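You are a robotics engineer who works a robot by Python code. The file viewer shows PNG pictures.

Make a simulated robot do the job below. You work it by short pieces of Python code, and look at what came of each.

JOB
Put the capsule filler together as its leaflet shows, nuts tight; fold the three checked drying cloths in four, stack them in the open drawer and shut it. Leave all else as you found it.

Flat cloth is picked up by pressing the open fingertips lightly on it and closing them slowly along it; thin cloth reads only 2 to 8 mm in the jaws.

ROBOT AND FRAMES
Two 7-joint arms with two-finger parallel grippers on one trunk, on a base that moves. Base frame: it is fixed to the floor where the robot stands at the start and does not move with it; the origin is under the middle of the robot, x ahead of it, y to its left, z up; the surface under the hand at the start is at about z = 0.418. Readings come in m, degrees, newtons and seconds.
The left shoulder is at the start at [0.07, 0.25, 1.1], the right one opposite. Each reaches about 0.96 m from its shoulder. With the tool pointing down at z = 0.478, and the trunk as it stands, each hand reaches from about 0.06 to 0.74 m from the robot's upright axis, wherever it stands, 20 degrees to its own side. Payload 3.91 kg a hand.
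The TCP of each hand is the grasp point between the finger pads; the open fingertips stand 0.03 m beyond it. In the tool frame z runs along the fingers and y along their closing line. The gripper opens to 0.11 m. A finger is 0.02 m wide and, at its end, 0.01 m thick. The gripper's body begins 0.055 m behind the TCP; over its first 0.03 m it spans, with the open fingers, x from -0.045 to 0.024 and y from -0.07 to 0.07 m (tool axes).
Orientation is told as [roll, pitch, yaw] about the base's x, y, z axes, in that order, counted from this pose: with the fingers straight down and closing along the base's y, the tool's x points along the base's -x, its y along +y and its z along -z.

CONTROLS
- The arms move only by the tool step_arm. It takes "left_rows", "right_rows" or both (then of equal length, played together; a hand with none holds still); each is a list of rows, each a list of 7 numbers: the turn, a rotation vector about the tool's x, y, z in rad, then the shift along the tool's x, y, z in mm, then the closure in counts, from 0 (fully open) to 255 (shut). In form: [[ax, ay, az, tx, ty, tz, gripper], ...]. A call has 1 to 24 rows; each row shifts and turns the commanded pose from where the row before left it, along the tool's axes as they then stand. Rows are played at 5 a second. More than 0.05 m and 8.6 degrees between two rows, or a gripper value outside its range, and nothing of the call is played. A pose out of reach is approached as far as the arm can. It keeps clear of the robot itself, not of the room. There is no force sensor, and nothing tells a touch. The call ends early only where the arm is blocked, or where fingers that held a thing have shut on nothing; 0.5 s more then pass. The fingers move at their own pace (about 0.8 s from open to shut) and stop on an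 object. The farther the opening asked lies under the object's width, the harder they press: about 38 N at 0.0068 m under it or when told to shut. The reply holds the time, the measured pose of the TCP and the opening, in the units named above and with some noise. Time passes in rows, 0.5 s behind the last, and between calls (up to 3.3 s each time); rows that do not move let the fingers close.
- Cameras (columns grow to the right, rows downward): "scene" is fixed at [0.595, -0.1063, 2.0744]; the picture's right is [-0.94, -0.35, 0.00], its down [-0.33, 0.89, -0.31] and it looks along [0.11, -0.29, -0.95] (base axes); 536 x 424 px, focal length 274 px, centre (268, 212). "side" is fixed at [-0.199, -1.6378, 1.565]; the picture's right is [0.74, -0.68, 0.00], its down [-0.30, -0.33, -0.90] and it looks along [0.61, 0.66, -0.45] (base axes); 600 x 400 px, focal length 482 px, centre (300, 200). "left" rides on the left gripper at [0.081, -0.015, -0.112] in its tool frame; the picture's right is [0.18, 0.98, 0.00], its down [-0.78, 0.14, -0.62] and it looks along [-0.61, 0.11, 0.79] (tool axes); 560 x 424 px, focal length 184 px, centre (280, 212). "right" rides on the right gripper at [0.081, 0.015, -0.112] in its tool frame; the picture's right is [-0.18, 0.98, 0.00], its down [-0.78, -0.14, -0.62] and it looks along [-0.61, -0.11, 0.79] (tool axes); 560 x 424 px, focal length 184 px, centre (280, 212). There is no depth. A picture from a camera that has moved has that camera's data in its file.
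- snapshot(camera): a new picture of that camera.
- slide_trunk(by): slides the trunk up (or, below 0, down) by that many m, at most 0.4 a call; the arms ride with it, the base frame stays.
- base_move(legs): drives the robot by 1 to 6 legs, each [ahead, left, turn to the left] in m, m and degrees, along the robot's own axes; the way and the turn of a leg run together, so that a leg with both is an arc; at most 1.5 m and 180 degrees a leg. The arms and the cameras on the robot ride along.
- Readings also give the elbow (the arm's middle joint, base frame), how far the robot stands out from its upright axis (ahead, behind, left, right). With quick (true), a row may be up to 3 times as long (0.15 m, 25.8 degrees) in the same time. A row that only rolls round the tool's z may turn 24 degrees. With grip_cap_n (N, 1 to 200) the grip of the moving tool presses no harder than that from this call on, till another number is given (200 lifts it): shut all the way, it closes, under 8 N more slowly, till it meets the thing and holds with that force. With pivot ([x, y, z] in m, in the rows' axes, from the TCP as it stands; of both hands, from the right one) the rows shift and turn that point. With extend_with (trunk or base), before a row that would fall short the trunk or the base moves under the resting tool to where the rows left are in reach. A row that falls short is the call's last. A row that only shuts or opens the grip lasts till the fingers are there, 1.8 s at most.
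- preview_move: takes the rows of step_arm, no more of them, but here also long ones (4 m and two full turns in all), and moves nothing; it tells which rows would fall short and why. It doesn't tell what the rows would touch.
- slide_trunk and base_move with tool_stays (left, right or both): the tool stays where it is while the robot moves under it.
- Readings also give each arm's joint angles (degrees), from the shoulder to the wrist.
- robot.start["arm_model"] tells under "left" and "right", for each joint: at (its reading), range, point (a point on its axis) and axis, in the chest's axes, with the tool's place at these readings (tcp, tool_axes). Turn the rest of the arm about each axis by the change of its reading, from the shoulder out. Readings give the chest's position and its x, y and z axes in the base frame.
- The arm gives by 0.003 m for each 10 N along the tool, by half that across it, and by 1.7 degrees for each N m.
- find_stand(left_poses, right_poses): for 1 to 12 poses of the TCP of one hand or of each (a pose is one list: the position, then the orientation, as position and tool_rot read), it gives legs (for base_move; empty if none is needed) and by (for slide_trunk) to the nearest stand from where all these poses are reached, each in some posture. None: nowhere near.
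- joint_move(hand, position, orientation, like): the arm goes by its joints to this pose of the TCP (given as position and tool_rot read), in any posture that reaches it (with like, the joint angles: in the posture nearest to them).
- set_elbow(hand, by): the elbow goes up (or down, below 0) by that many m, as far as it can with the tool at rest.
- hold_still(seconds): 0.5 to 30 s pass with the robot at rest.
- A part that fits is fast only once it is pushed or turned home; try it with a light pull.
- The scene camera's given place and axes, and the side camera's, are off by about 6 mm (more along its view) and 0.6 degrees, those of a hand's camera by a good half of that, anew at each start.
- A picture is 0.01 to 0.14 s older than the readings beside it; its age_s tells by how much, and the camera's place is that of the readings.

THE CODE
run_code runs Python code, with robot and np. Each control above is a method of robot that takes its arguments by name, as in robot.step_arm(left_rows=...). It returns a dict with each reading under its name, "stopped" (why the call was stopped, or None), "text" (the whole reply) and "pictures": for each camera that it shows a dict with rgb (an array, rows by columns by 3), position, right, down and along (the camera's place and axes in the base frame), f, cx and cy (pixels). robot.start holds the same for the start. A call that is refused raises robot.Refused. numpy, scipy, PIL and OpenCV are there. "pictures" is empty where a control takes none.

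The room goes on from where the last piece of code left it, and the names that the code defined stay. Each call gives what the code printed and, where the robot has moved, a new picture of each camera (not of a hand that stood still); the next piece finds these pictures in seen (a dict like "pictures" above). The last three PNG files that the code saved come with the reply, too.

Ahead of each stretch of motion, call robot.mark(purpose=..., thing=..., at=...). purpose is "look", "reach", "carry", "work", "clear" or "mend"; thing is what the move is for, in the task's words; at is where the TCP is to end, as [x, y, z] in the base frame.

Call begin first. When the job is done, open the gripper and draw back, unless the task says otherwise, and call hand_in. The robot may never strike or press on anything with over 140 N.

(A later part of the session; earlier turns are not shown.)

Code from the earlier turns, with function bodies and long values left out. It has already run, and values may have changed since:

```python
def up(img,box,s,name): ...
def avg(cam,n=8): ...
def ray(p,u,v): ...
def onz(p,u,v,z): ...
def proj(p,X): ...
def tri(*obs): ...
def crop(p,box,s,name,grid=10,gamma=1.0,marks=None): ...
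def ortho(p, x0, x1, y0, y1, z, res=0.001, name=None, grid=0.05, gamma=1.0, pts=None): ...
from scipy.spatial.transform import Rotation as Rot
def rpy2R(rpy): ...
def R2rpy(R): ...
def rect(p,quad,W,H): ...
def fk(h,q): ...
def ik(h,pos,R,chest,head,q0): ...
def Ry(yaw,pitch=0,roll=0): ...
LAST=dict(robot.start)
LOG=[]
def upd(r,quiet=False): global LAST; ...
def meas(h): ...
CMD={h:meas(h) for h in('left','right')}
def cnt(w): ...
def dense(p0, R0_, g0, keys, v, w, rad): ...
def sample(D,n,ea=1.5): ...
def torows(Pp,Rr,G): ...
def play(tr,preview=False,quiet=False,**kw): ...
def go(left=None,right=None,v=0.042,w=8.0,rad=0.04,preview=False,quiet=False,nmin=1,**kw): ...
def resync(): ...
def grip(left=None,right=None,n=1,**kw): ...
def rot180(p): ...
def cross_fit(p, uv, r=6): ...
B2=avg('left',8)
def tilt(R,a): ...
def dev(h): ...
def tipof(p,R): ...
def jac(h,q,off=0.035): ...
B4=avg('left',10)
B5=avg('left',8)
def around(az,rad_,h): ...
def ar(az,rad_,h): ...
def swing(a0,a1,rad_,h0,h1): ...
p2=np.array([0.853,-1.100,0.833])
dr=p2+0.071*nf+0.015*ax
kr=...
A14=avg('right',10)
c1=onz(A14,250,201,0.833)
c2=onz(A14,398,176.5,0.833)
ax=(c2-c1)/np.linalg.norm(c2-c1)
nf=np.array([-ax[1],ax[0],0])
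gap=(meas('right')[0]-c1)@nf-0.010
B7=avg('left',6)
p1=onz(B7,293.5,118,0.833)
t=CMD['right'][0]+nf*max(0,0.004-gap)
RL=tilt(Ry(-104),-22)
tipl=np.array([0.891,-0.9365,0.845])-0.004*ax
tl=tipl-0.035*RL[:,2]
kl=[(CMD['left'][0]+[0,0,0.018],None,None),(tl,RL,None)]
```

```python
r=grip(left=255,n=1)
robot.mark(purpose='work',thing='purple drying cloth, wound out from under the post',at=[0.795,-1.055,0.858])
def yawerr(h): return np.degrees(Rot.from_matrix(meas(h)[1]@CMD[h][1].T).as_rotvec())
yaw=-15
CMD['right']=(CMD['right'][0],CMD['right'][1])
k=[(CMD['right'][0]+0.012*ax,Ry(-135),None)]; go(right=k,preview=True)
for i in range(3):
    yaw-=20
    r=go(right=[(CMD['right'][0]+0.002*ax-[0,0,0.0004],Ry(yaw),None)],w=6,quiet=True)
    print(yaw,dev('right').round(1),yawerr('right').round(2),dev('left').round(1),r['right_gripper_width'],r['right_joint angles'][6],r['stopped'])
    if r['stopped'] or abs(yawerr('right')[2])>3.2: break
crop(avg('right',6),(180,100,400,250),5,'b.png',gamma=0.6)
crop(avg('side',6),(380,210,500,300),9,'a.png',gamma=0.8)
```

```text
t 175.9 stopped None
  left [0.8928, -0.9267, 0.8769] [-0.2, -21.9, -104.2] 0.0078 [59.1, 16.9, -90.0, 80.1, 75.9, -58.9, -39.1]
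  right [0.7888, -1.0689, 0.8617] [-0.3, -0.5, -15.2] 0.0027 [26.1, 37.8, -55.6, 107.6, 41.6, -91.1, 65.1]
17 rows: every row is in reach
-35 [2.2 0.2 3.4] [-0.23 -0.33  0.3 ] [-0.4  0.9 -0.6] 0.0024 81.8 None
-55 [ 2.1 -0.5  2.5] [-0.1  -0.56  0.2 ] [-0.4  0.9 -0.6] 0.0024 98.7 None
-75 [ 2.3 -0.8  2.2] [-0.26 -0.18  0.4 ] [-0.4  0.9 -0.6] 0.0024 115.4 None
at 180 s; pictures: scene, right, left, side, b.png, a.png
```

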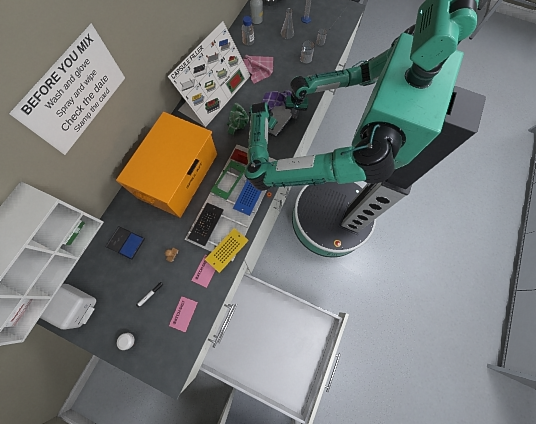

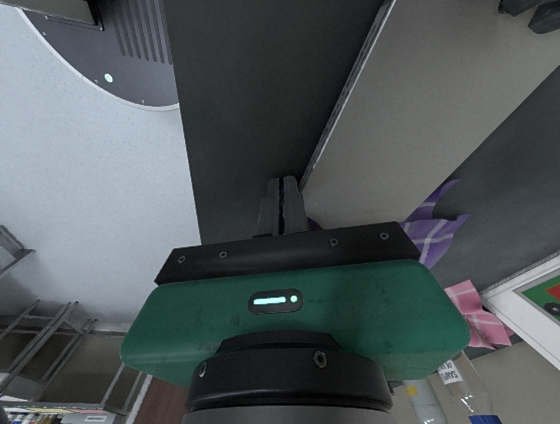

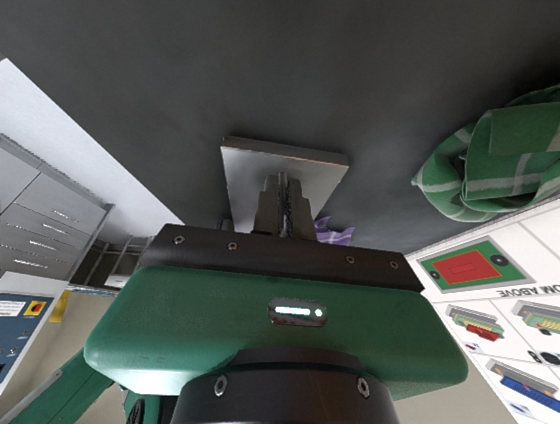

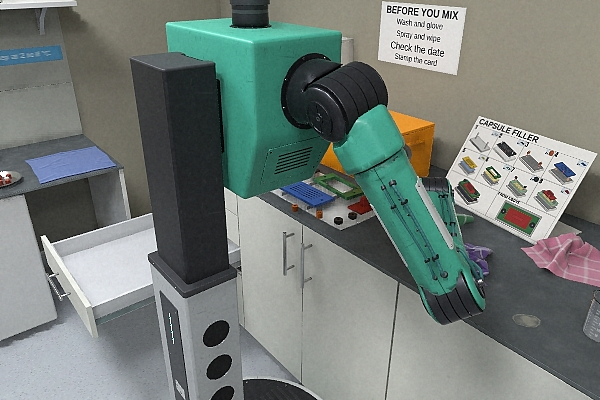

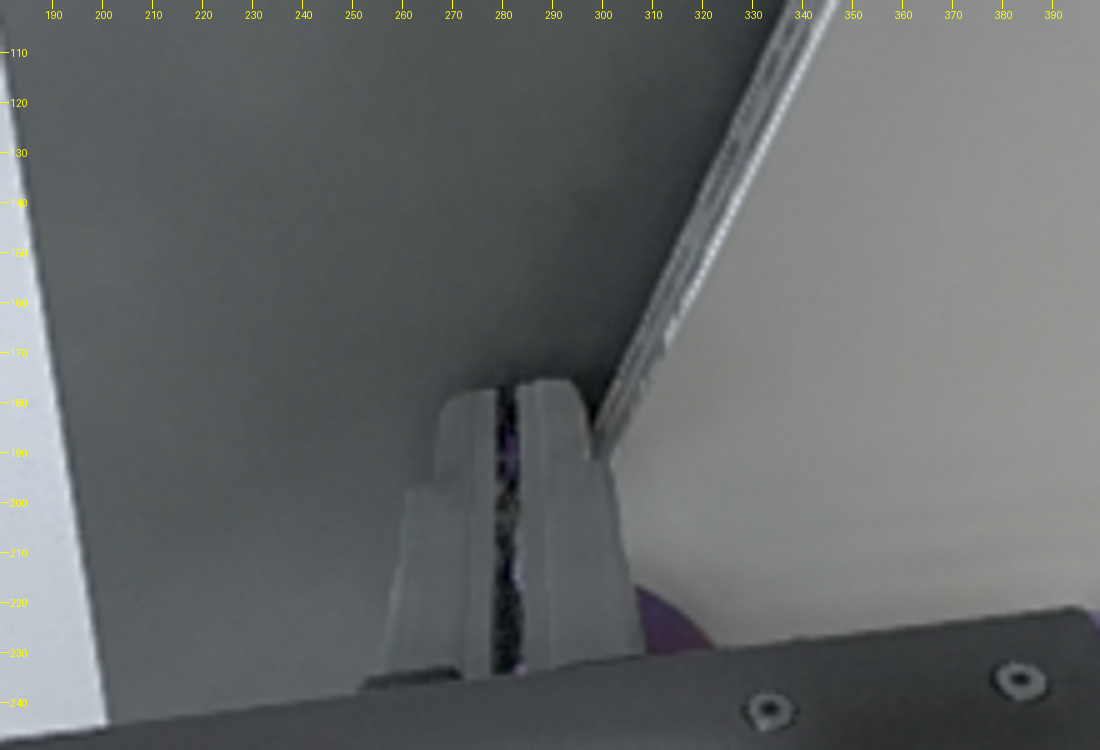

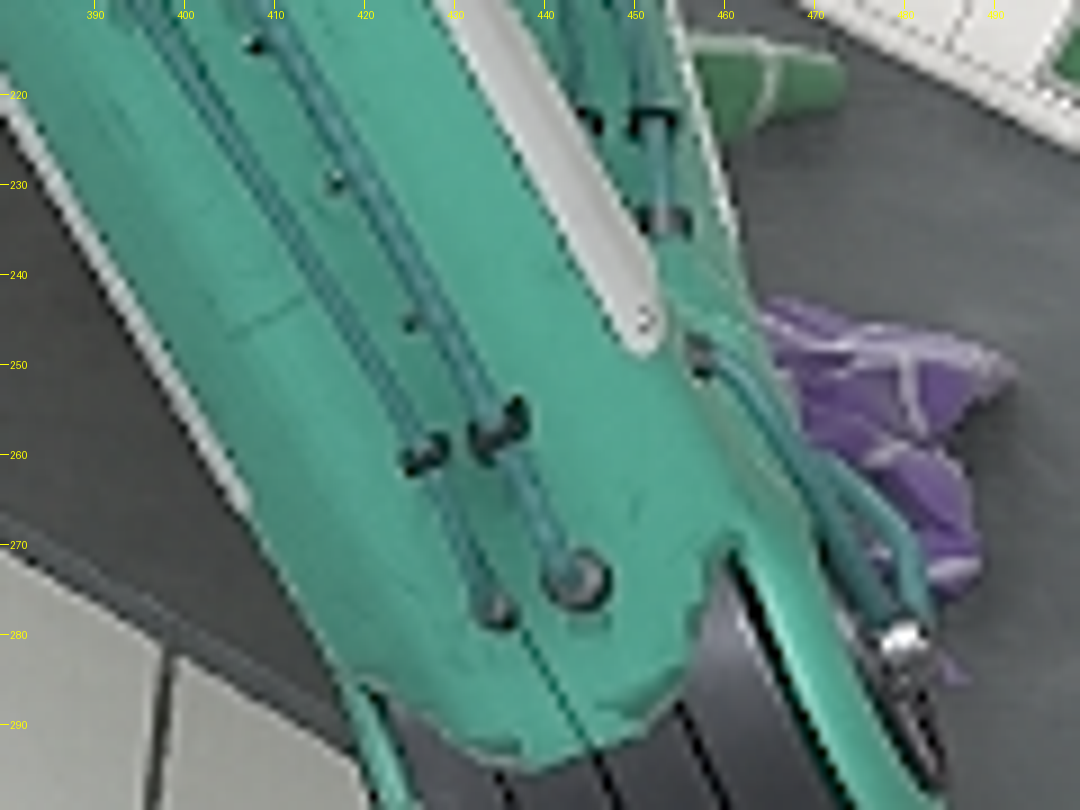

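```python
for i in range(4):
    yaw-=17
    r=go(right=[(CMD['right'][0]+0.004*ax-[0,0,0.0002],Ry(yaw),None)],w=6,quiet=True)
    print(yaw,dev('right').round(1),yawerr('right').round(2),dev('left').round(1),r['right_gripper_width'],r['right_joint angles'][6],r['right_elbow'],r['stopped'])
    if r['stopped'] or abs(yawerr('right')[2])>3.2: break
crop(avg('right',6),(180,100,400,250),5,'b.png',gamma=0.6)
crop(avg('scene',12),(255,70,320,140),14,'a.png',gamma=0.6)
```

```text
-92 [ 2.5 -0.7  2.3] [-0.31 -0.39  0.5 ] [-0.3  0.8 -0.6] 0.0027 129.4 [0.4921, -1.2758, 1.0019] None
-109 [ 1.4 -0.6  2.4] [-0.19 -0.25  1.5 ] [-0.2  0.4 -0.6] 0.0033 141.9 [0.4819, -1.2529, 0.9889] None
-126 [-0.5 -0.2  2.7] [0.11 0.16 2.1 ] [-0.3  0.4 -0.6] 0.0042 154.7 [0.473, -1.2292, 0.977] None
-143 [-1.3  0.6  2.9] [0.19 0.4  2.1 ] [-0.2  0.4 -0.6] 0.0051 164.8 [0.4589, -1.1872, 0.9629] None
at 185 s; pictures: scene, right, side, b.png, a.png
```

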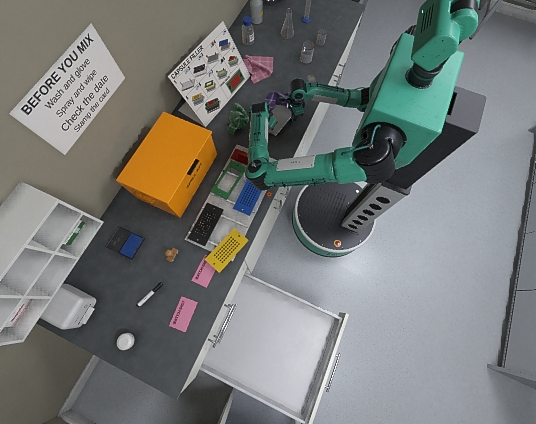

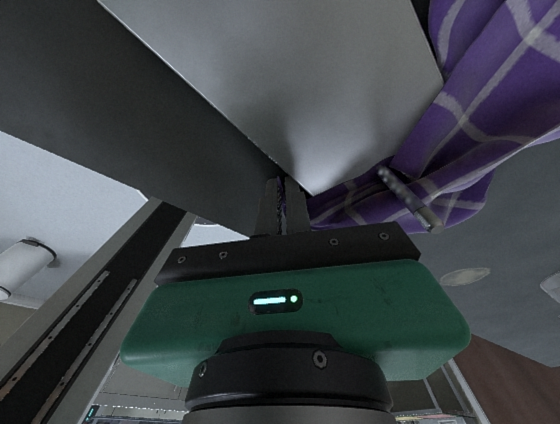

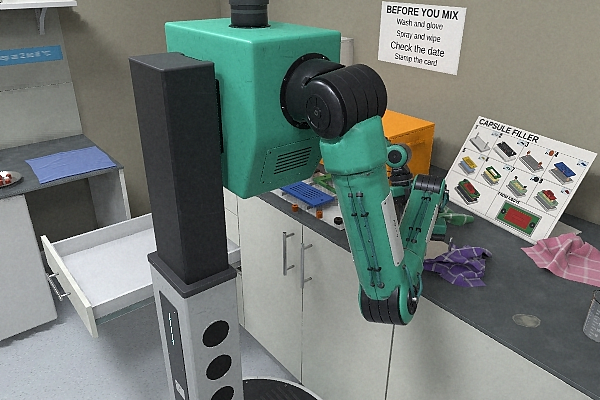

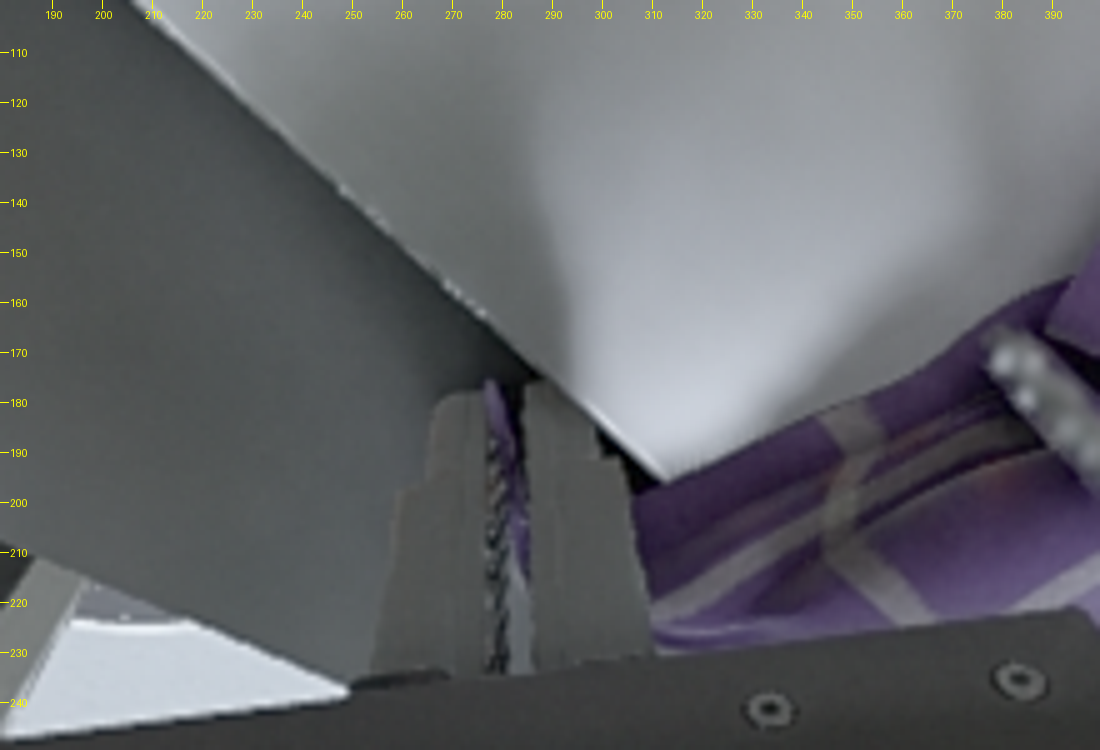

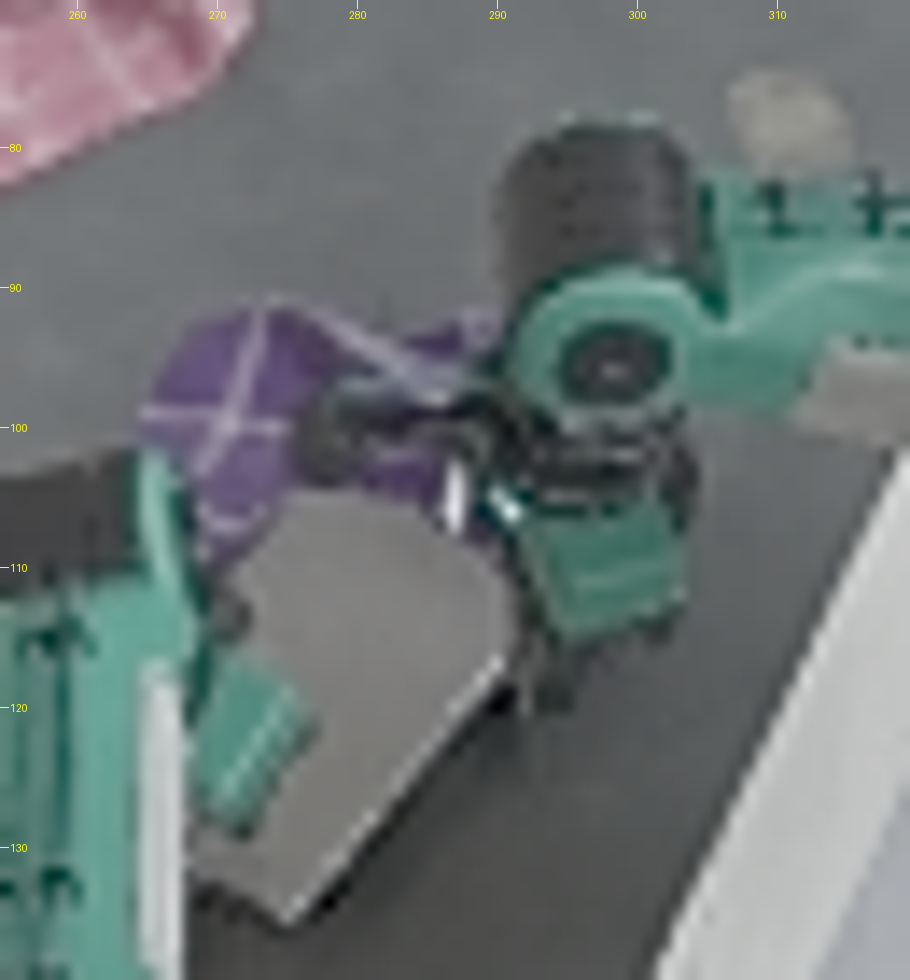

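```python
pr=avg('right',6); pl=avg('left',6); ps=avg('scene',6); pd=avg('side',6)
import inspect
```

```text
at 185 s; pictures: none, as the robot has not moved
```

```python
crop(pr,(0,0,560,424),2,'a.png',grid=40,gamma=0.8)
crop(pr,(330,110,440,220),9,'b.png',grid=10,gamma=0.7)
crop(pl,(0,0,560,424),2,'c.png',grid=40,gamma=0.8)
print(meas('right')[0],R2rpy(meas('right')[1]),meas('left')[0],pr['position'],pl['position'])
```

```text
[ 0.7917 -1.0464  0.8589] [  -0.4   -0.2 -140.9] [ 0.893  -0.9273  0.8769] [ 0.8641 -1.0076  0.9702] [ 0.9083 -0.8098  0.9513]
at 185 s; pictures: a.png, b.png, c.png
```

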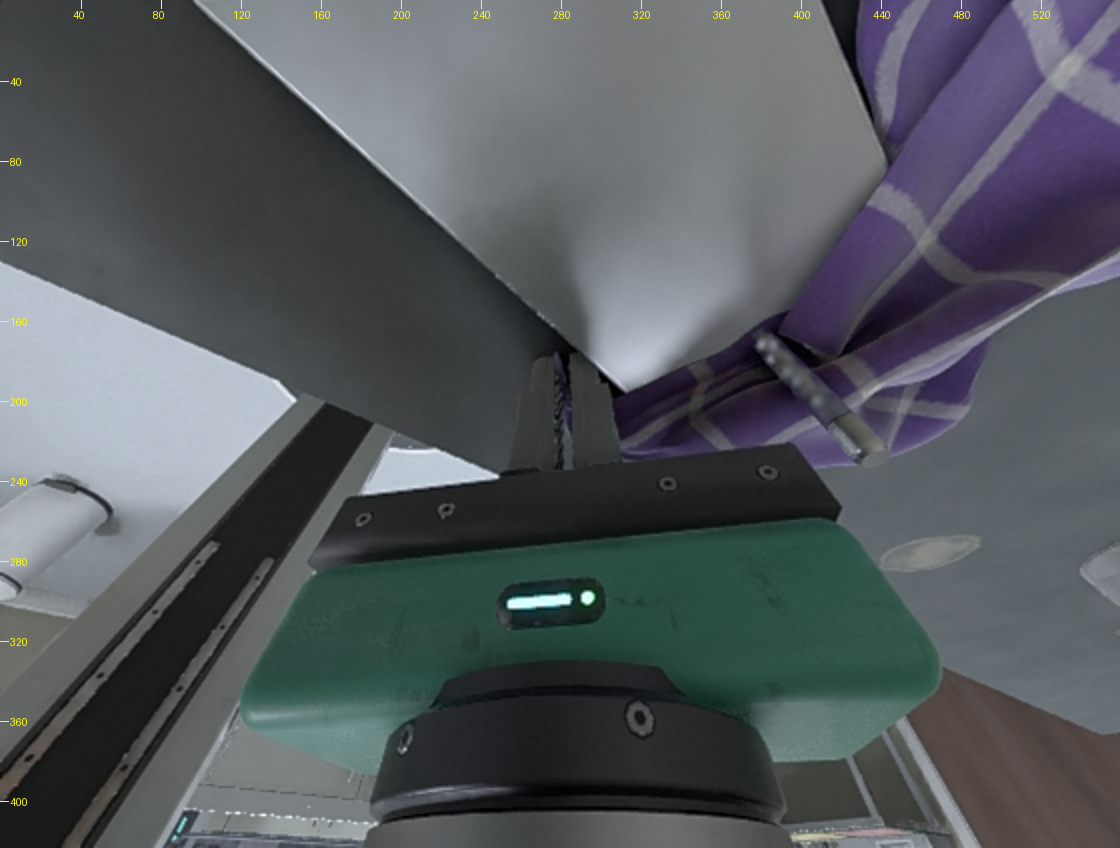

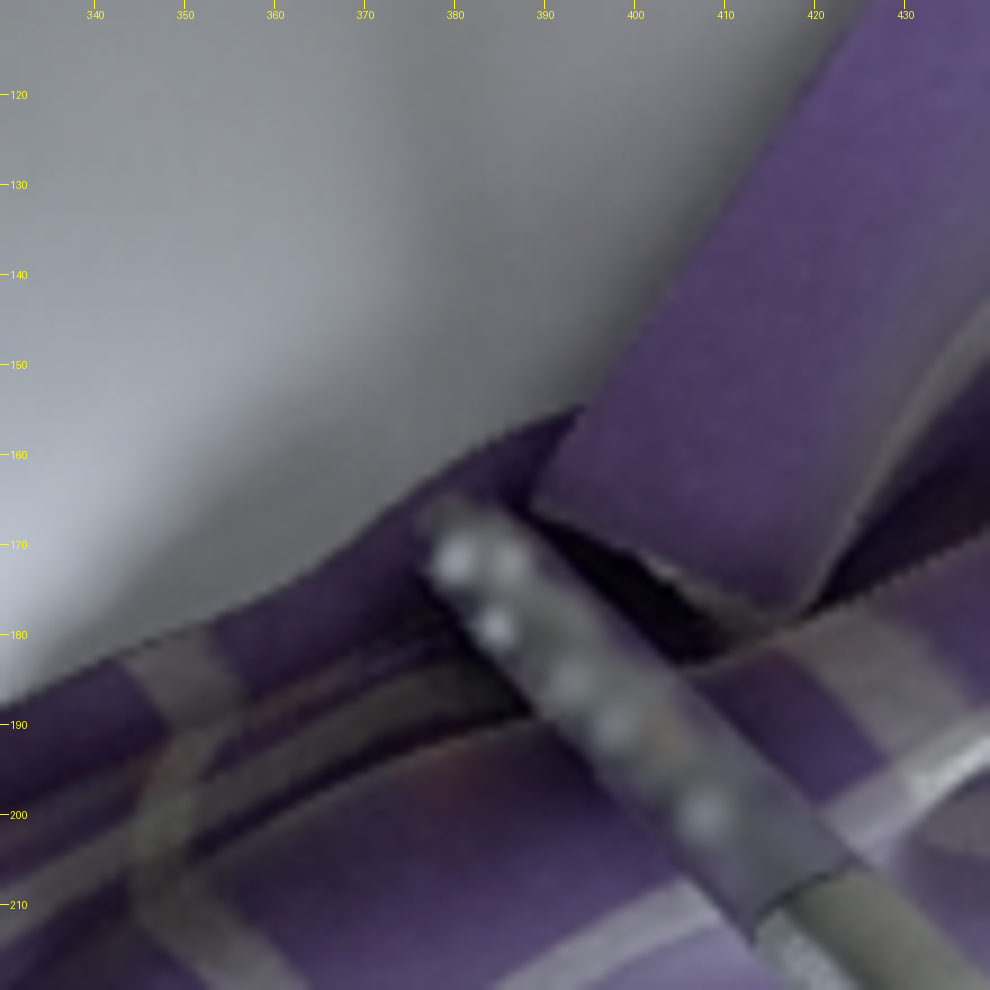

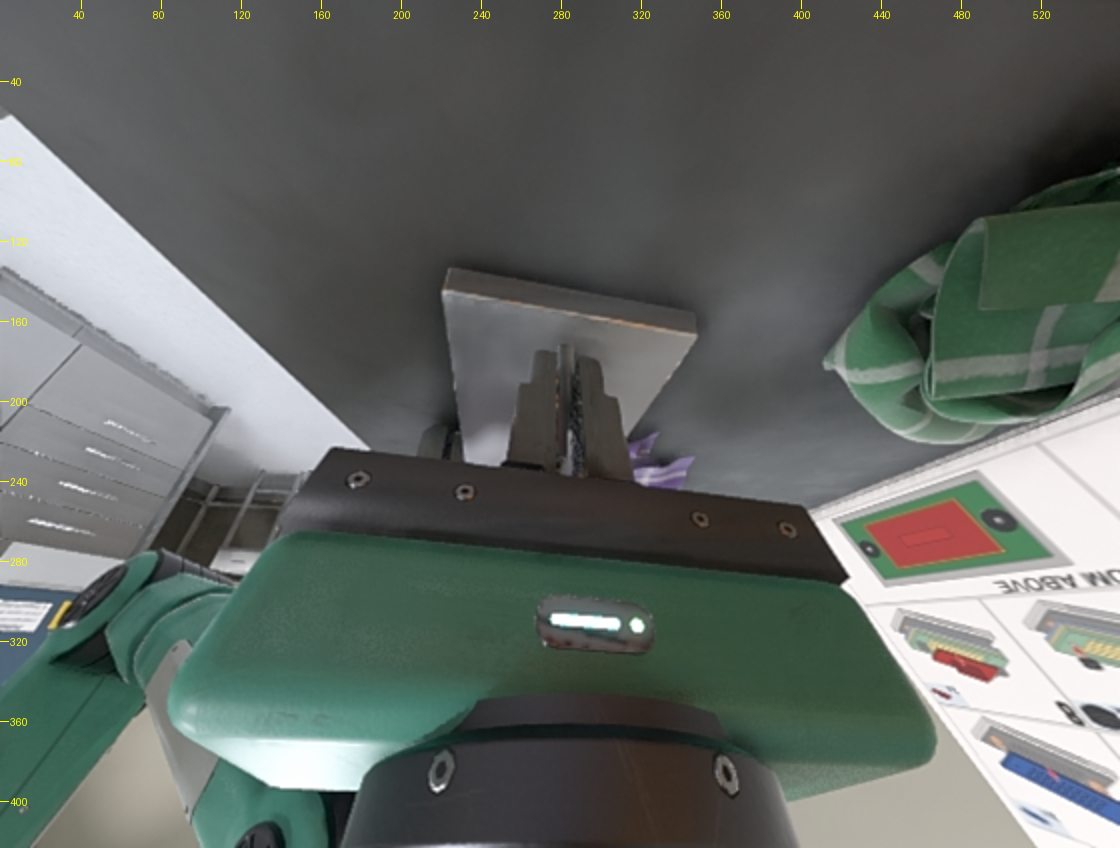

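```python
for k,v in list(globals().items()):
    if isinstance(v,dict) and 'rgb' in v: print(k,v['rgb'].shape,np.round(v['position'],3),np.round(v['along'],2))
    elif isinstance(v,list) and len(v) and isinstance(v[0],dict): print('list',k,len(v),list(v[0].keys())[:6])
print(type(LOG),len(LOG))
print(LAST['text'])
ortho(pr,0.76,0.96,-1.20,-1.00,0.835,0.0002,'a.png',grid=0.02,gamma=0.7)
print(onz(pr,380.5,168.5,0.835),onz(pr,434,228,0.903))
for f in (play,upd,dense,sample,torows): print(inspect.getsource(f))
```

```text
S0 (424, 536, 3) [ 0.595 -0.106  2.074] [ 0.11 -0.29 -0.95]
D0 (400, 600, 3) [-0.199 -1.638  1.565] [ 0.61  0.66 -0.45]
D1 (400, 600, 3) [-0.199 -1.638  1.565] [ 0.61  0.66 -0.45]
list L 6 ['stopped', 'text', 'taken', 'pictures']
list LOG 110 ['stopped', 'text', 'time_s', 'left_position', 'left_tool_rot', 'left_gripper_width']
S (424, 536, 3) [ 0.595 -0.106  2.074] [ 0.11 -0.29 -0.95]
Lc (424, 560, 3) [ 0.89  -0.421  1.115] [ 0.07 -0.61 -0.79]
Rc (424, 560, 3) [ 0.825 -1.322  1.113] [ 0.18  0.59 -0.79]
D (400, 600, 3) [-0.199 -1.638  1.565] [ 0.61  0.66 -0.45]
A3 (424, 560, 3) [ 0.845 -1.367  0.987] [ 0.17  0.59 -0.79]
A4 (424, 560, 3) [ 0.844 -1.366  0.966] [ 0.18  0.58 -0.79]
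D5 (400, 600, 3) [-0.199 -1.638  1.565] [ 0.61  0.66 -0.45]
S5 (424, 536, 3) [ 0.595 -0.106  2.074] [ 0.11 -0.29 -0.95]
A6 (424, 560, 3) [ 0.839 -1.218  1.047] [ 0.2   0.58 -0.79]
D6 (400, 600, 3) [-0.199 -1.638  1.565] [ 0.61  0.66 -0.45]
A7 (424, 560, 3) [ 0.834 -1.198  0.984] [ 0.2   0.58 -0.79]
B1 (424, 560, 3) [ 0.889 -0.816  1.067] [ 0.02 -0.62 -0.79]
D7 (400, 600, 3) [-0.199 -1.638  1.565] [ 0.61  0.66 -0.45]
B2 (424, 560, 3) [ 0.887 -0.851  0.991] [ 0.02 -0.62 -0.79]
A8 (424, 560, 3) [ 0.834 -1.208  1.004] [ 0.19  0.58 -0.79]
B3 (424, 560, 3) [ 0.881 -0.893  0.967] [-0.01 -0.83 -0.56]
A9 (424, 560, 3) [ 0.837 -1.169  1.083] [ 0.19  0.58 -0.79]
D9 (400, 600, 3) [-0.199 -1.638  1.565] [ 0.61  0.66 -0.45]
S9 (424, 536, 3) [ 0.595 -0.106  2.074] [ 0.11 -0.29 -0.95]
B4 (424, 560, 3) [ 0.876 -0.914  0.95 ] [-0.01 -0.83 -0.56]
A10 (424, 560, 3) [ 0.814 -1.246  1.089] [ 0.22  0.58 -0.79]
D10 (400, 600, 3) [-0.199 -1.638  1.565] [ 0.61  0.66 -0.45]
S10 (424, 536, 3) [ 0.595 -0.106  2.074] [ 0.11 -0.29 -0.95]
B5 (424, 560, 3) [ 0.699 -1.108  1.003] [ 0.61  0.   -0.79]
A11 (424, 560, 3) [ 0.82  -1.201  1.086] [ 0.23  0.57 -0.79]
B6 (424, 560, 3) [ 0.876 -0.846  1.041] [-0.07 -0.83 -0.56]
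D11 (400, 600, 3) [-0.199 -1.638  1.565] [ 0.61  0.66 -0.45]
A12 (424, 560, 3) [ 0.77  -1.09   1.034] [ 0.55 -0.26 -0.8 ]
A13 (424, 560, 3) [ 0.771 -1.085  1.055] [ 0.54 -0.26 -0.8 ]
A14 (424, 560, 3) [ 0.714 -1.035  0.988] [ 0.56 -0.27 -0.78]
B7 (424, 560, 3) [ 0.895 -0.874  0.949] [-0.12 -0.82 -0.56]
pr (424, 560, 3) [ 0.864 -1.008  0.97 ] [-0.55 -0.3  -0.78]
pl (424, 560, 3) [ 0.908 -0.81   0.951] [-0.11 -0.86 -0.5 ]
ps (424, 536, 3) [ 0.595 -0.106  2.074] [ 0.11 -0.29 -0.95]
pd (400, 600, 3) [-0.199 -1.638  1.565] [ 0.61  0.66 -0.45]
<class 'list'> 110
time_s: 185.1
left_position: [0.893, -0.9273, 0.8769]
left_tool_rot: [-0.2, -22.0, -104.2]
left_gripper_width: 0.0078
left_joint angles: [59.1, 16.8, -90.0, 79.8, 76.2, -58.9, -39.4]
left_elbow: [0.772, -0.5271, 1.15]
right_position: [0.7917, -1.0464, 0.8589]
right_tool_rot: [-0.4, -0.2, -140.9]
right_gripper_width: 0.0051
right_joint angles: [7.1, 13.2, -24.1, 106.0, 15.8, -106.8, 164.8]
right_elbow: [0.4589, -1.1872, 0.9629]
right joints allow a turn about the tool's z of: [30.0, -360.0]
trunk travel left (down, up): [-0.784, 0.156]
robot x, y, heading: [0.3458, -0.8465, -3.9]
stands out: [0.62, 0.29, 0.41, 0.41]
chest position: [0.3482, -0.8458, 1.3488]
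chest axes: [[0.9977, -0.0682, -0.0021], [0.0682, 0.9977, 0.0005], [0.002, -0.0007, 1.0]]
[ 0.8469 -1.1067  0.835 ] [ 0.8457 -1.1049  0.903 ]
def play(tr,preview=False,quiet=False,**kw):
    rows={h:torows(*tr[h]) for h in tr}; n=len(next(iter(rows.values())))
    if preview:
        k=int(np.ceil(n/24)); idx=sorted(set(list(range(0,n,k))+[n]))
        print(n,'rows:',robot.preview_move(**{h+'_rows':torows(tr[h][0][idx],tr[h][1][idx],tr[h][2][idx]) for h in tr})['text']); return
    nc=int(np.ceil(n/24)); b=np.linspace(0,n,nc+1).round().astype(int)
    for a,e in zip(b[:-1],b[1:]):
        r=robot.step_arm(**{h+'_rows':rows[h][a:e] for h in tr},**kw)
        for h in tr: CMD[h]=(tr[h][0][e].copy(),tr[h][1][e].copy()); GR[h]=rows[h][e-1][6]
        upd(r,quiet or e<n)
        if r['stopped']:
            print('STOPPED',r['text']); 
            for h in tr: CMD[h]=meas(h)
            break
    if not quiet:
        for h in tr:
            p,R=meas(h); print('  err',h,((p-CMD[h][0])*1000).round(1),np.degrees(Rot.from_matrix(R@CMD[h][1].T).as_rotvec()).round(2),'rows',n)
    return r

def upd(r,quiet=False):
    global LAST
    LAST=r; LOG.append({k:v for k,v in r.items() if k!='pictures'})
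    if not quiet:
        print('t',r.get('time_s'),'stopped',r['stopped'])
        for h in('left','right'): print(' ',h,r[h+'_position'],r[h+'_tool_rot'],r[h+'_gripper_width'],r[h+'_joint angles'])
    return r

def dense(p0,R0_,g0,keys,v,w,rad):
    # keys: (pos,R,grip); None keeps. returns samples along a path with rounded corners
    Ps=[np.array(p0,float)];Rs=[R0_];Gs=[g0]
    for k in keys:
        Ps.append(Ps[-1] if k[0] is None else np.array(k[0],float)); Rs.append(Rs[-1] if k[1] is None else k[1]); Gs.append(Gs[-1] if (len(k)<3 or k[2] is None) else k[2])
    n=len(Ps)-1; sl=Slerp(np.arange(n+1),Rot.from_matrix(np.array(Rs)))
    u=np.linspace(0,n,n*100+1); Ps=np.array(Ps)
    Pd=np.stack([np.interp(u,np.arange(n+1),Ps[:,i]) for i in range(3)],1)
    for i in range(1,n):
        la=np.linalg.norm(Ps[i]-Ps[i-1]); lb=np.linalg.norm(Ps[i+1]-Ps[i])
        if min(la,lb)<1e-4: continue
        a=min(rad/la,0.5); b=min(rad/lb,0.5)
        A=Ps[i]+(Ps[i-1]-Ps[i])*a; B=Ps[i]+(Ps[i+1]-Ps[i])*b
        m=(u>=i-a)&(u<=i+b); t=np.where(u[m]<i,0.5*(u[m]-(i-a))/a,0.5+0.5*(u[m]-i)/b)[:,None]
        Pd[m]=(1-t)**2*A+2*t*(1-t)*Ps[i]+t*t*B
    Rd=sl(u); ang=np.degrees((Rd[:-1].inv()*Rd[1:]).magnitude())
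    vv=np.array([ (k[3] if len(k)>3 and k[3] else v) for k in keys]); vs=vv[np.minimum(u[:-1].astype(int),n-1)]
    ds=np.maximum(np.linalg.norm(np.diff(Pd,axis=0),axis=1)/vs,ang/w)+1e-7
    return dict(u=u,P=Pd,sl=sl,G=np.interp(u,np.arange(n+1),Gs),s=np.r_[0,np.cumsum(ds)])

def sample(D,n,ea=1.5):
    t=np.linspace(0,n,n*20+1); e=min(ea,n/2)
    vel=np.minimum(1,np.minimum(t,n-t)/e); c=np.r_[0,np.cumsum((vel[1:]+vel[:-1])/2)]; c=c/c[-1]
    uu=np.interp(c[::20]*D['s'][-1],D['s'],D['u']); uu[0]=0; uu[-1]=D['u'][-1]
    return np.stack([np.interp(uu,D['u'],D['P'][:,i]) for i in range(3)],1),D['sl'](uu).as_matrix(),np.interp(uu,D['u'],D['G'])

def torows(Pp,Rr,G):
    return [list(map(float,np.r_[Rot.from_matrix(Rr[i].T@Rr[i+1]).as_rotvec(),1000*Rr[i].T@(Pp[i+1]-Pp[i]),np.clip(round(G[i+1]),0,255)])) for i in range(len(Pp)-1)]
at 185 s; pictures: a.png
```

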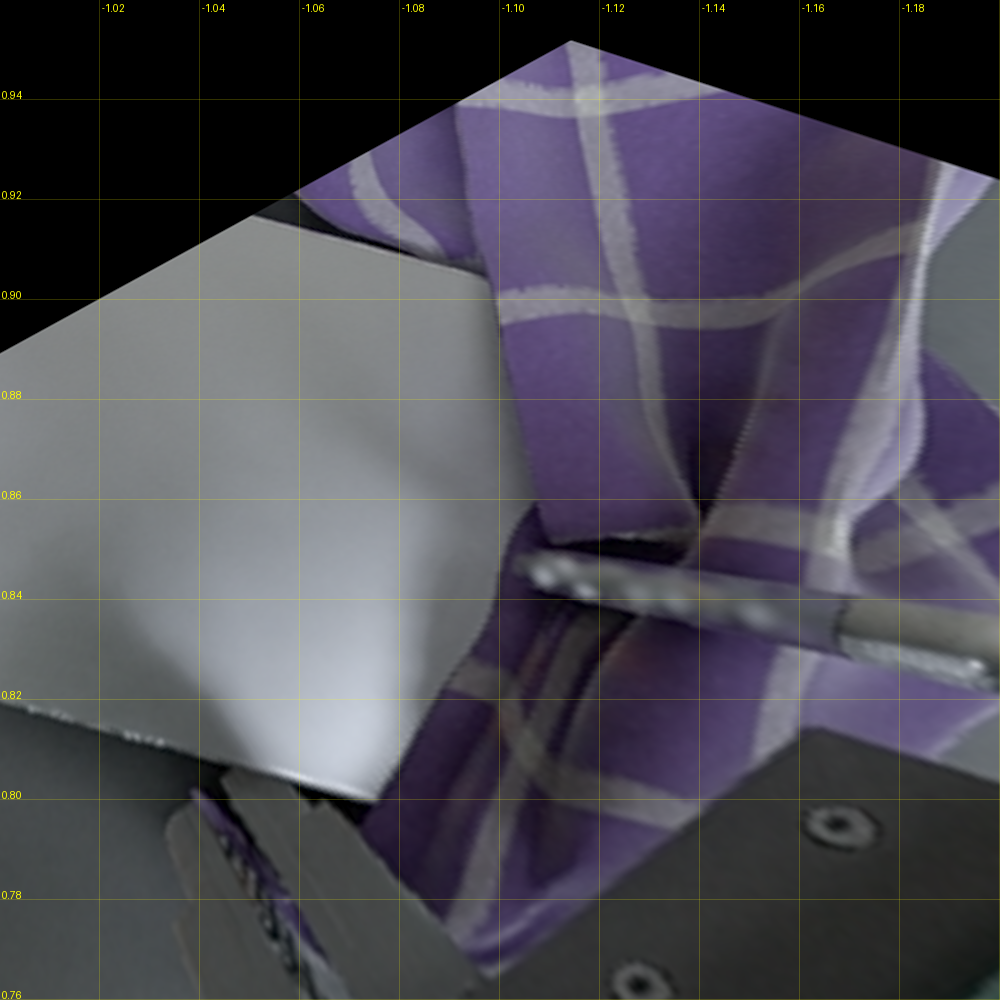

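```python
from PIL import Image
def tile(names,out,cols=2):
    ims=[Image.open(n) for n in names]; w=max(i.width for i in ims); h=max(i.height for i in ims)
    rows=(len(ims)+cols-1)//cols; T=Image.new('RGB',(w*cols,h*rows))
    for k,i in enumerate(ims): T.paste(i,((k%cols)*w,(k//cols)*h))
    T.save(out)
for n,p in (('t1',B2),('t2',B4),('t3',B5),('t4',A14)):
    ortho(p,0.76,0.96,-1.22,-1.02,0.835,0.0003,'/tmp/'+n+'.png',grid=0.02,gamma=0.7)
tile(['/tmp/t1.png','/tmp/t2.png','/tmp/t3.png','/tmp/t4.png'],'a.png')
crop(A14,(0,0,560,260),2.4,'b.png',grid=40,gamma=0.8)
crop(B5,(0,0,560,260),2.4,'c.png',grid=40,gamma=0.8)
```

```text
at 185 s; pictures: a.png, b.png, c.png
```

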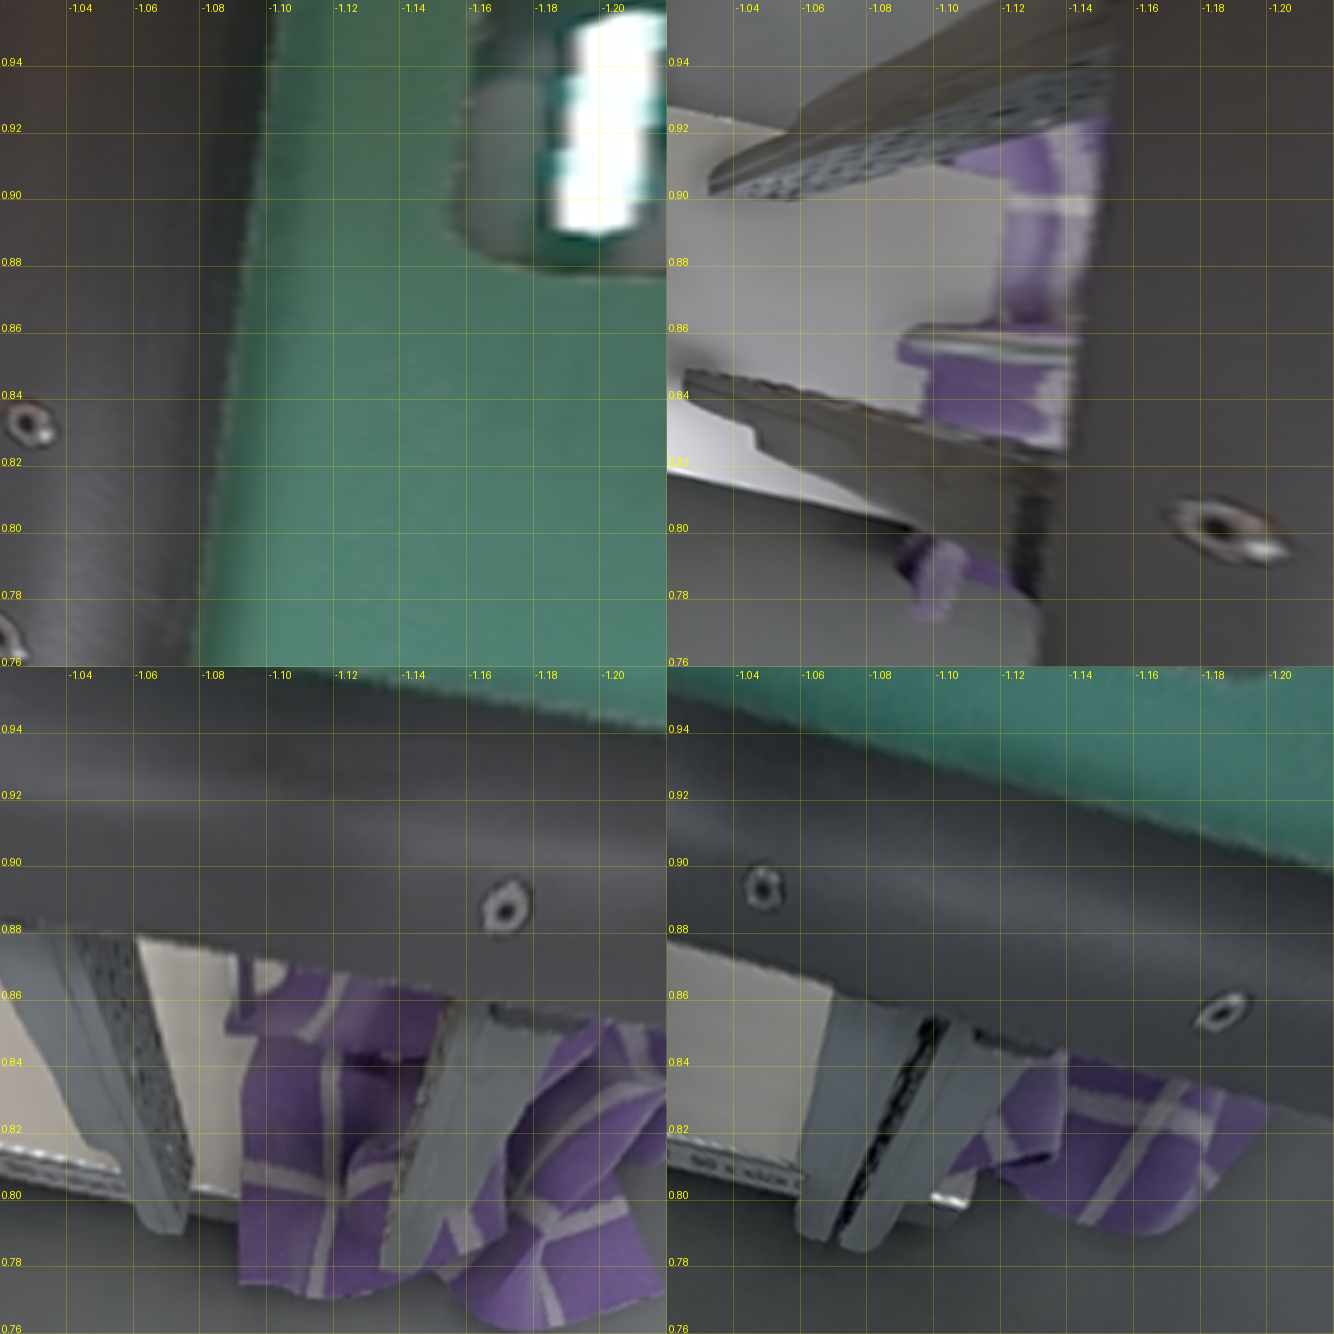

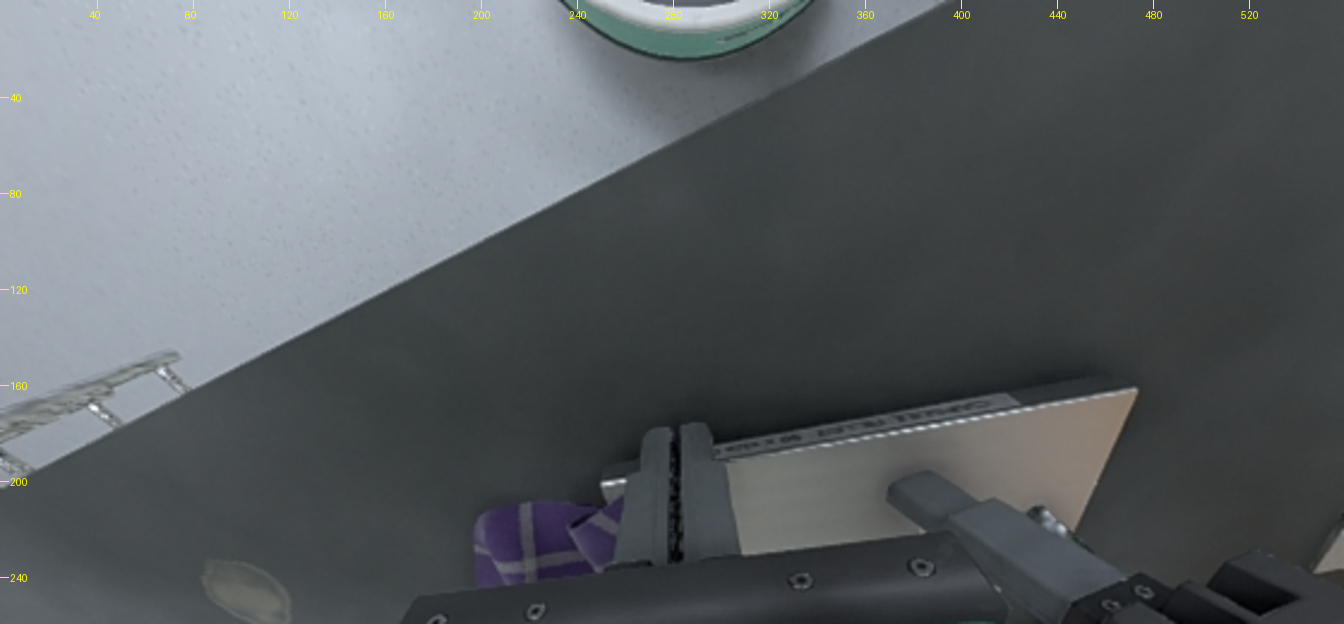

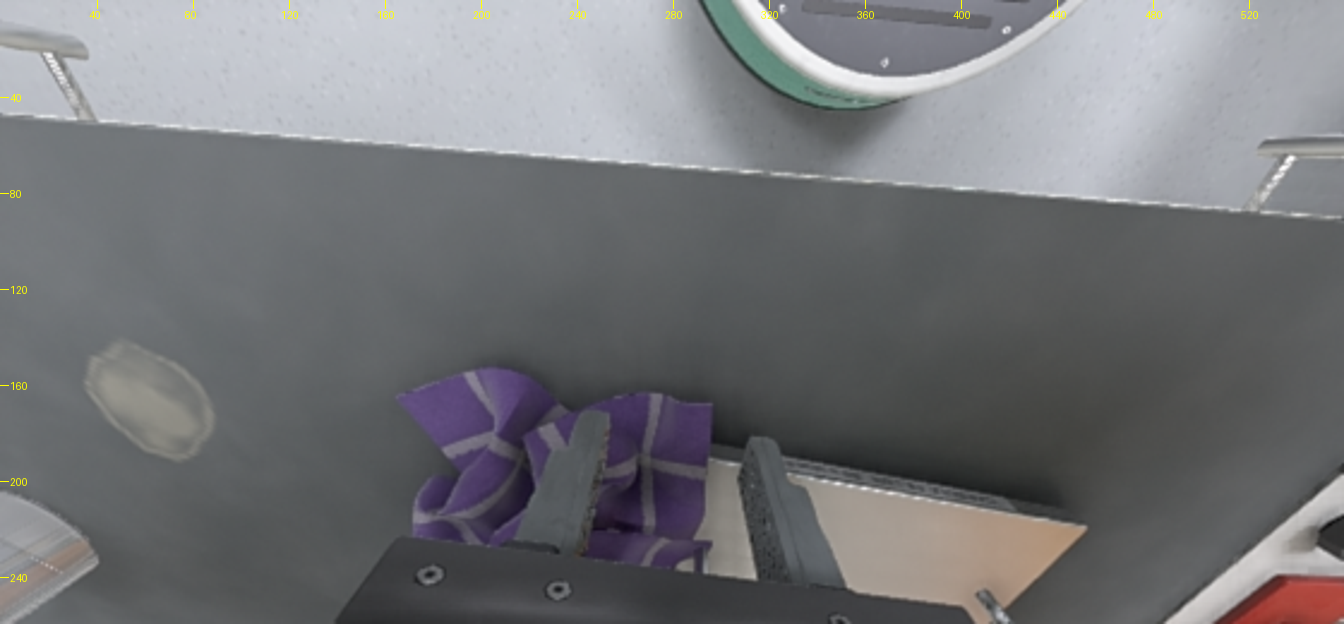

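```python
for i,l in enumerate(LOG):
    if l['stopped']: print(i,l.get('time_s'),l['stopped'],'|',l['text'][:300].replace('\n',' ; '))
for i,l in enumerate(LOG[:49]):
    if 'time_s' in l: print(i,l['time_s'],'L',l['left_position'],l['left_tool_rot'][1:],'R',l['right_position'],l['right_tool_rot'][1:],l['right_gripper_width'])
print([k for k in robot.start.keys()])
```

```text
45 82.6 stopped in row 3 (right hand): the held thing left the tool; the commanded pose is now the measured one | time_s: 82.6 ; left_position: [0.875, -1.0284, 0.8673] ; left_tool_rot: [-0.2, -18.0, -97.9] ; left_gripper_width: 0.0504 ; left_joint angles: [41.3, -1.1, -64.3, 70.7, 46.6, -77.3, -36.0] ; left_elbow: [0.701, -0.644, 1.0539] ; right_position: [0.8631, -1.0904, 0.9719] ; right_tool_rot: [0.1, -0.1, 82.0] ; right_g
0 3.5 L [0.5369, 0.3303, 0.8754] [0.4, 0.2] R [0.5726, -0.0953, 0.8375] [-0.2, 0.3] 0.1101
1 7.6 L [0.5285, 0.3795, 1.002] [0.1, -89.8] R [0.5281, -0.3607, 1.0024] [-0.2, 88.0] 0.0489
2 13.3 L [0.8993, -0.5034, 1.0019] [0.1, -93.8] R [0.849, -1.242, 1.0016] [-0.2, 84.0] 0.0489
3 14.6 L [0.8988, -0.5029, 1.002] [0.1, -93.8] R [0.8683, -1.2877, 0.8753] [0.1, 84.1] 0.0489
4 15.7 L [0.8978, -0.5015, 1.0017] [0.0, -93.8] R [0.8685, -1.2872, 0.8542] [0.4, 84.0] 0.0489
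5 16.5 L [0.8991, -0.5023, 1.002] [0.1, -93.7] R [0.8684, -1.2872, 0.8544] [0.3, 84.0] 0.0489
6 19.9 L [0.8986, -0.5021, 1.0021] [0.1, -93.7] R [0.8685, -1.2873, 0.8545] [0.2, 84.0] 0.0024
7 21.8 L [0.8989, -0.5019, 1.0018] [0.1, -93.8] R [0.8624, -1.3534, 0.8551] [-0.4, 84.1] 0.0021
8 22.3 L [0.8988, -0.5023, 1.002] [0.1, -93.8] R [0.8624, -1.3511, 0.8548] [0.0, 84.1] 0.0021
9 24.5 L [0.8987, -0.5024, 1.0022] [0.1, -93.8] R [0.8618, -1.3521, 0.8547] [-0.1, 84.3] 0.0615
10 26.6 L [0.8989, -0.5023, 1.0021] [0.1, -93.8] R [0.8654, -1.1393, 0.9353] [0.2, 81.9] 0.0513
11 28.3 L [0.8987, -0.502, 1.002] [0.1, -93.7] R [0.8607, -1.1201, 0.8725] [0.2, 81.9] 0.0453
12 35.5 L [0.8989, -0.5021, 1.0019] [0.1, -93.8] R [0.8626, -1.1208, 0.8734] [0.1, 81.8] 0.0078
13 36.8 L [0.8991, -0.5022, 1.002] [0.1, -93.8] R [0.8616, -1.118, 0.9102] [0.3, 82.1] 0.0021
14 40.2 L [0.8918, -0.8993, 0.955] [-0.2, -98.0] R [0.8617, -1.1219, 0.8787] [0.2, 82.0] 0.0018
15 41.9 L [0.8898, -0.9331, 0.8782] [0.1, -98.0] R [0.8612, -1.122, 0.8807] [0.3, 82.0] 0.0018
16 42.6 L [0.8899, -0.9332, 0.8793] [0.2, -98.0] R [0.8612, -1.1218, 0.8808] [0.3, 82.1] 0.0018
17 44.1 L [0.8904, -0.9215, 0.8793] [-0.9, -98.2] R [0.8617, -1.1152, 0.8816] [-1.1, 82.4] 0.0018
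18 45.3 L [0.8909, -0.9187, 0.8791] [-1.1, -98.3] R [0.8621, -1.1136, 0.8822] [-1.5, 82.4] 0.0018
19 46.4 L [0.8907, -0.9153, 0.8795] [-1.2, -98.4] R [0.8623, -1.1124, 0.8821] [-1.8, 82.5] 0.0018
20 47.4 L [0.891, -0.9112, 0.8794] [-1.1, -98.4] R [0.8622, -1.1119, 0.8826] [-1.8, 82.5] 0.0018
21 48.7 L [0.8909, -0.9124, 0.8794] [0.2, -98.3] R [0.8628, -1.1095, 0.881] [-0.4, 82.1] 0.0018
22 50.3 L [0.8915, -0.9118, 0.8791] [0.4, -98.2] R [0.8629, -1.1111, 0.8807] [0.0, 82.1] 0.0447
23 51.2 L [0.8915, -0.9118, 0.8791] [0.4, -98.2] R [0.8593, -1.1294, 0.8926] [0.0, 82.1] 0.0447
24 52.5 L [0.8916, -0.9118, 0.8791] [0.3, -98.2] R [0.8619, -1.1273, 0.8548] [0.0, 82.1] 0.0498
25 59.3 L [0.8917, -0.9117, 0.8791] [0.3, -98.2] R [0.8621, -1.127, 0.8548] [0.0, 82.1] 0.0027
26 61.5 L [0.8946, -0.9082, 0.8799] [-0.7, -97.9] R [0.8653, -1.0979, 0.9205] [0.4, 82.1] 0.0027
27 62.8 L [0.8938, -0.911, 0.8796] [0.7, -98.0] R [0.8669, -1.1008, 0.902] [0.3, 82.0] 0.0027
28 63.8 L [0.8932, -0.9104, 0.8788] [0.1, -98.0] R [0.8662, -1.1004, 0.901] [0.3, 82.0] 0.0027
29 65.4 L [0.88, -1.0058, 0.8843] [-17.9, -97.9] R [0.8661, -1.1003, 0.9009] [0.2, 82.0] 0.0027
30 66.8 L [0.8732, -1.0273, 0.8674] [-17.8, -98.0] R [0.8652, -1.101, 0.898] [0.5, 82.0] 0.0027
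31 67.8 L [0.8733, -1.0273, 0.8671] [-18.0, -98.0] R [0.8649, -1.1008, 0.9018] [0.5, 82.0] 0.0027
32 68.7 L [0.8733, -1.0273, 0.8671] [-18.0, -98.0] R [0.8648, -1.1006, 0.9058] [0.4, 82.0] 0.0027
33 69.5 L [0.8733, -1.0272, 0.8671] [-18.1, -98.0] R [0.8644, -1.0997, 0.9108] [0.2, 82.1] 0.0027
34 70.8 L [0.8733, -1.0273, 0.8671] [-18.0, -98.0] R [0.8643, -1.0994, 0.9159] [0.2, 82.1] 0.0027
35 71.7 L [0.8733, -1.0273, 0.8671] [-18.0, -98.0] R [0.8642, -1.0997, 0.9207] [0.1, 82.0] 0.0024
36 72.6 L [0.8733, -1.0273, 0.8671] [-18.0, -98.0] R [0.8635, -1.0993, 0.9256] [0.2, 82.1] 0.0024
37 73.5 L [0.8733, -1.0273, 0.8671] [-18.0, -98.0] R [0.863, -1.099, 0.9308] [0.0, 82.1] 0.0027
38 74.5 L [0.8733, -1.0273, 0.8671] [-18.0, -98.0] R [0.8628, -1.0989, 0.9371] [-0.1, 82.1] 0.0027
39 75.4 L [0.8733, -1.0272, 0.8671] [-18.1, -98.0] R [0.8627, -1.0977, 0.9422] [-0.2, 82.1] 0.0024
40 77.7 L [0.8733, -1.0273, 0.8671] [-18.1, -98.0] R [0.8627, -1.0969, 0.9479] [-0.2, 82.0] 0.0024
41 78.5 L [0.8733, -1.0273, 0.8671] [-18.1, -98.0] R [0.8624, -1.0952, 0.9525] [-0.2, 82.0] 0.0024
42 79.3 L [0.8733, -1.0273, 0.8671] [-18.1, -98.0] R [0.8627, -1.094, 0.9578] [-0.2, 82.0] 0.0024
43 80.3 L [0.8733, -1.0273, 0.8671] [-18.1, -98.0] R [0.8624, -1.0909, 0.9637] [-0.2, 82.1] 0.0021
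44 81.3 L [0.8733, -1.0273, 0.8671] [-18.1, -98.0] R [0.862, -1.0895, 0.9686] [-0.1, 82.1] 0.0018
45 82.6 L [0.875, -1.0284, 0.8673] [-18.0, -97.9] R [0.8631, -1.0904, 0.9719] [-0.1, 82.0] 0.0006
46 85.6 L [0.874, -1.0282, 0.8672] [-18.1, -98.0] R [0.8541, -1.1079, 0.8826] [-12.1, 80.1] 0.0699
47 87.7 L [0.874, -1.0282, 0.8672] [-18.0, -98.0] R [0.854, -1.1092, 0.883] [-12.1, 79.9] 0.0078
48 88.9 L [0.874, -1.0282, 0.8672] [-18.1, -98.0] R [0.8535, -1.1086, 0.8871] [-12.1, 79.9] 0.0054
['stopped', 'text', 'time_s', 'left_position', 'left_tool_rot', 'left_gripper_width', 'left_joint angles', 'left_elbow', 'right_position', 'right_tool_rot', 'right_gripper_width', 'right_joint angles', 'right_elbow', 'trunk travel left (down, up)', 'robot x, y, heading', 'stands out', 'chest position', 'chest axes', 'pictures', 'arm_model']
at 185 s; pictures: none, as the robot has not moved
```

```python
robot.mark(purpose='mend',thing='purple drying cloth (snagged on the filler post)',at=[0.83,-1.21,0.97])
go(right=[((0.780,-1.068,0.862),Ry(-128),None,0.015),((0.778,-1.070,0.875),None,cnt(0.022),0.008),((0.780,-1.075,0.93),None,cnt(0.04),0.025),((0.83,-1.21,0.975),Ry(-128),cnt(0.09))],rad=0.03)
pr=avg('right',5); ps=avg('scene',6); pd=avg('side',6)
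crop(pr,(0,0,560,260),2.4,'a.png',grid=40,gamma=0.8)
ortho(pr,0.68,1.08,-1.42,-1.02,0.83,0.0005,'b.png',gamma=0.8)
ortho(ps,0.65,1.3,-1.55,-0.8,0.83,0.001,'c.png',gamma=0.8)
```

```text
t 188.7 stopped None
  left [0.893, -0.9278, 0.877] [-0.2, -22.1, -104.1] 0.0078 [59.1, 17.0, -90.0, 80.2, 76.0, -58.7, -39.2]
  right [0.8307, -1.2102, 0.9746] [0.0, 0.0, -127.9] 0.0903 [16.3, 30.8, -12.9, 109.4, 36.7, -115.2, 146.7]
  err right [ 0.7 -0.2 -0.4] [0.  0.  0.1] rows 12
at 189 s; pictures: scene, right, side, a.png, b.png, c.png
```

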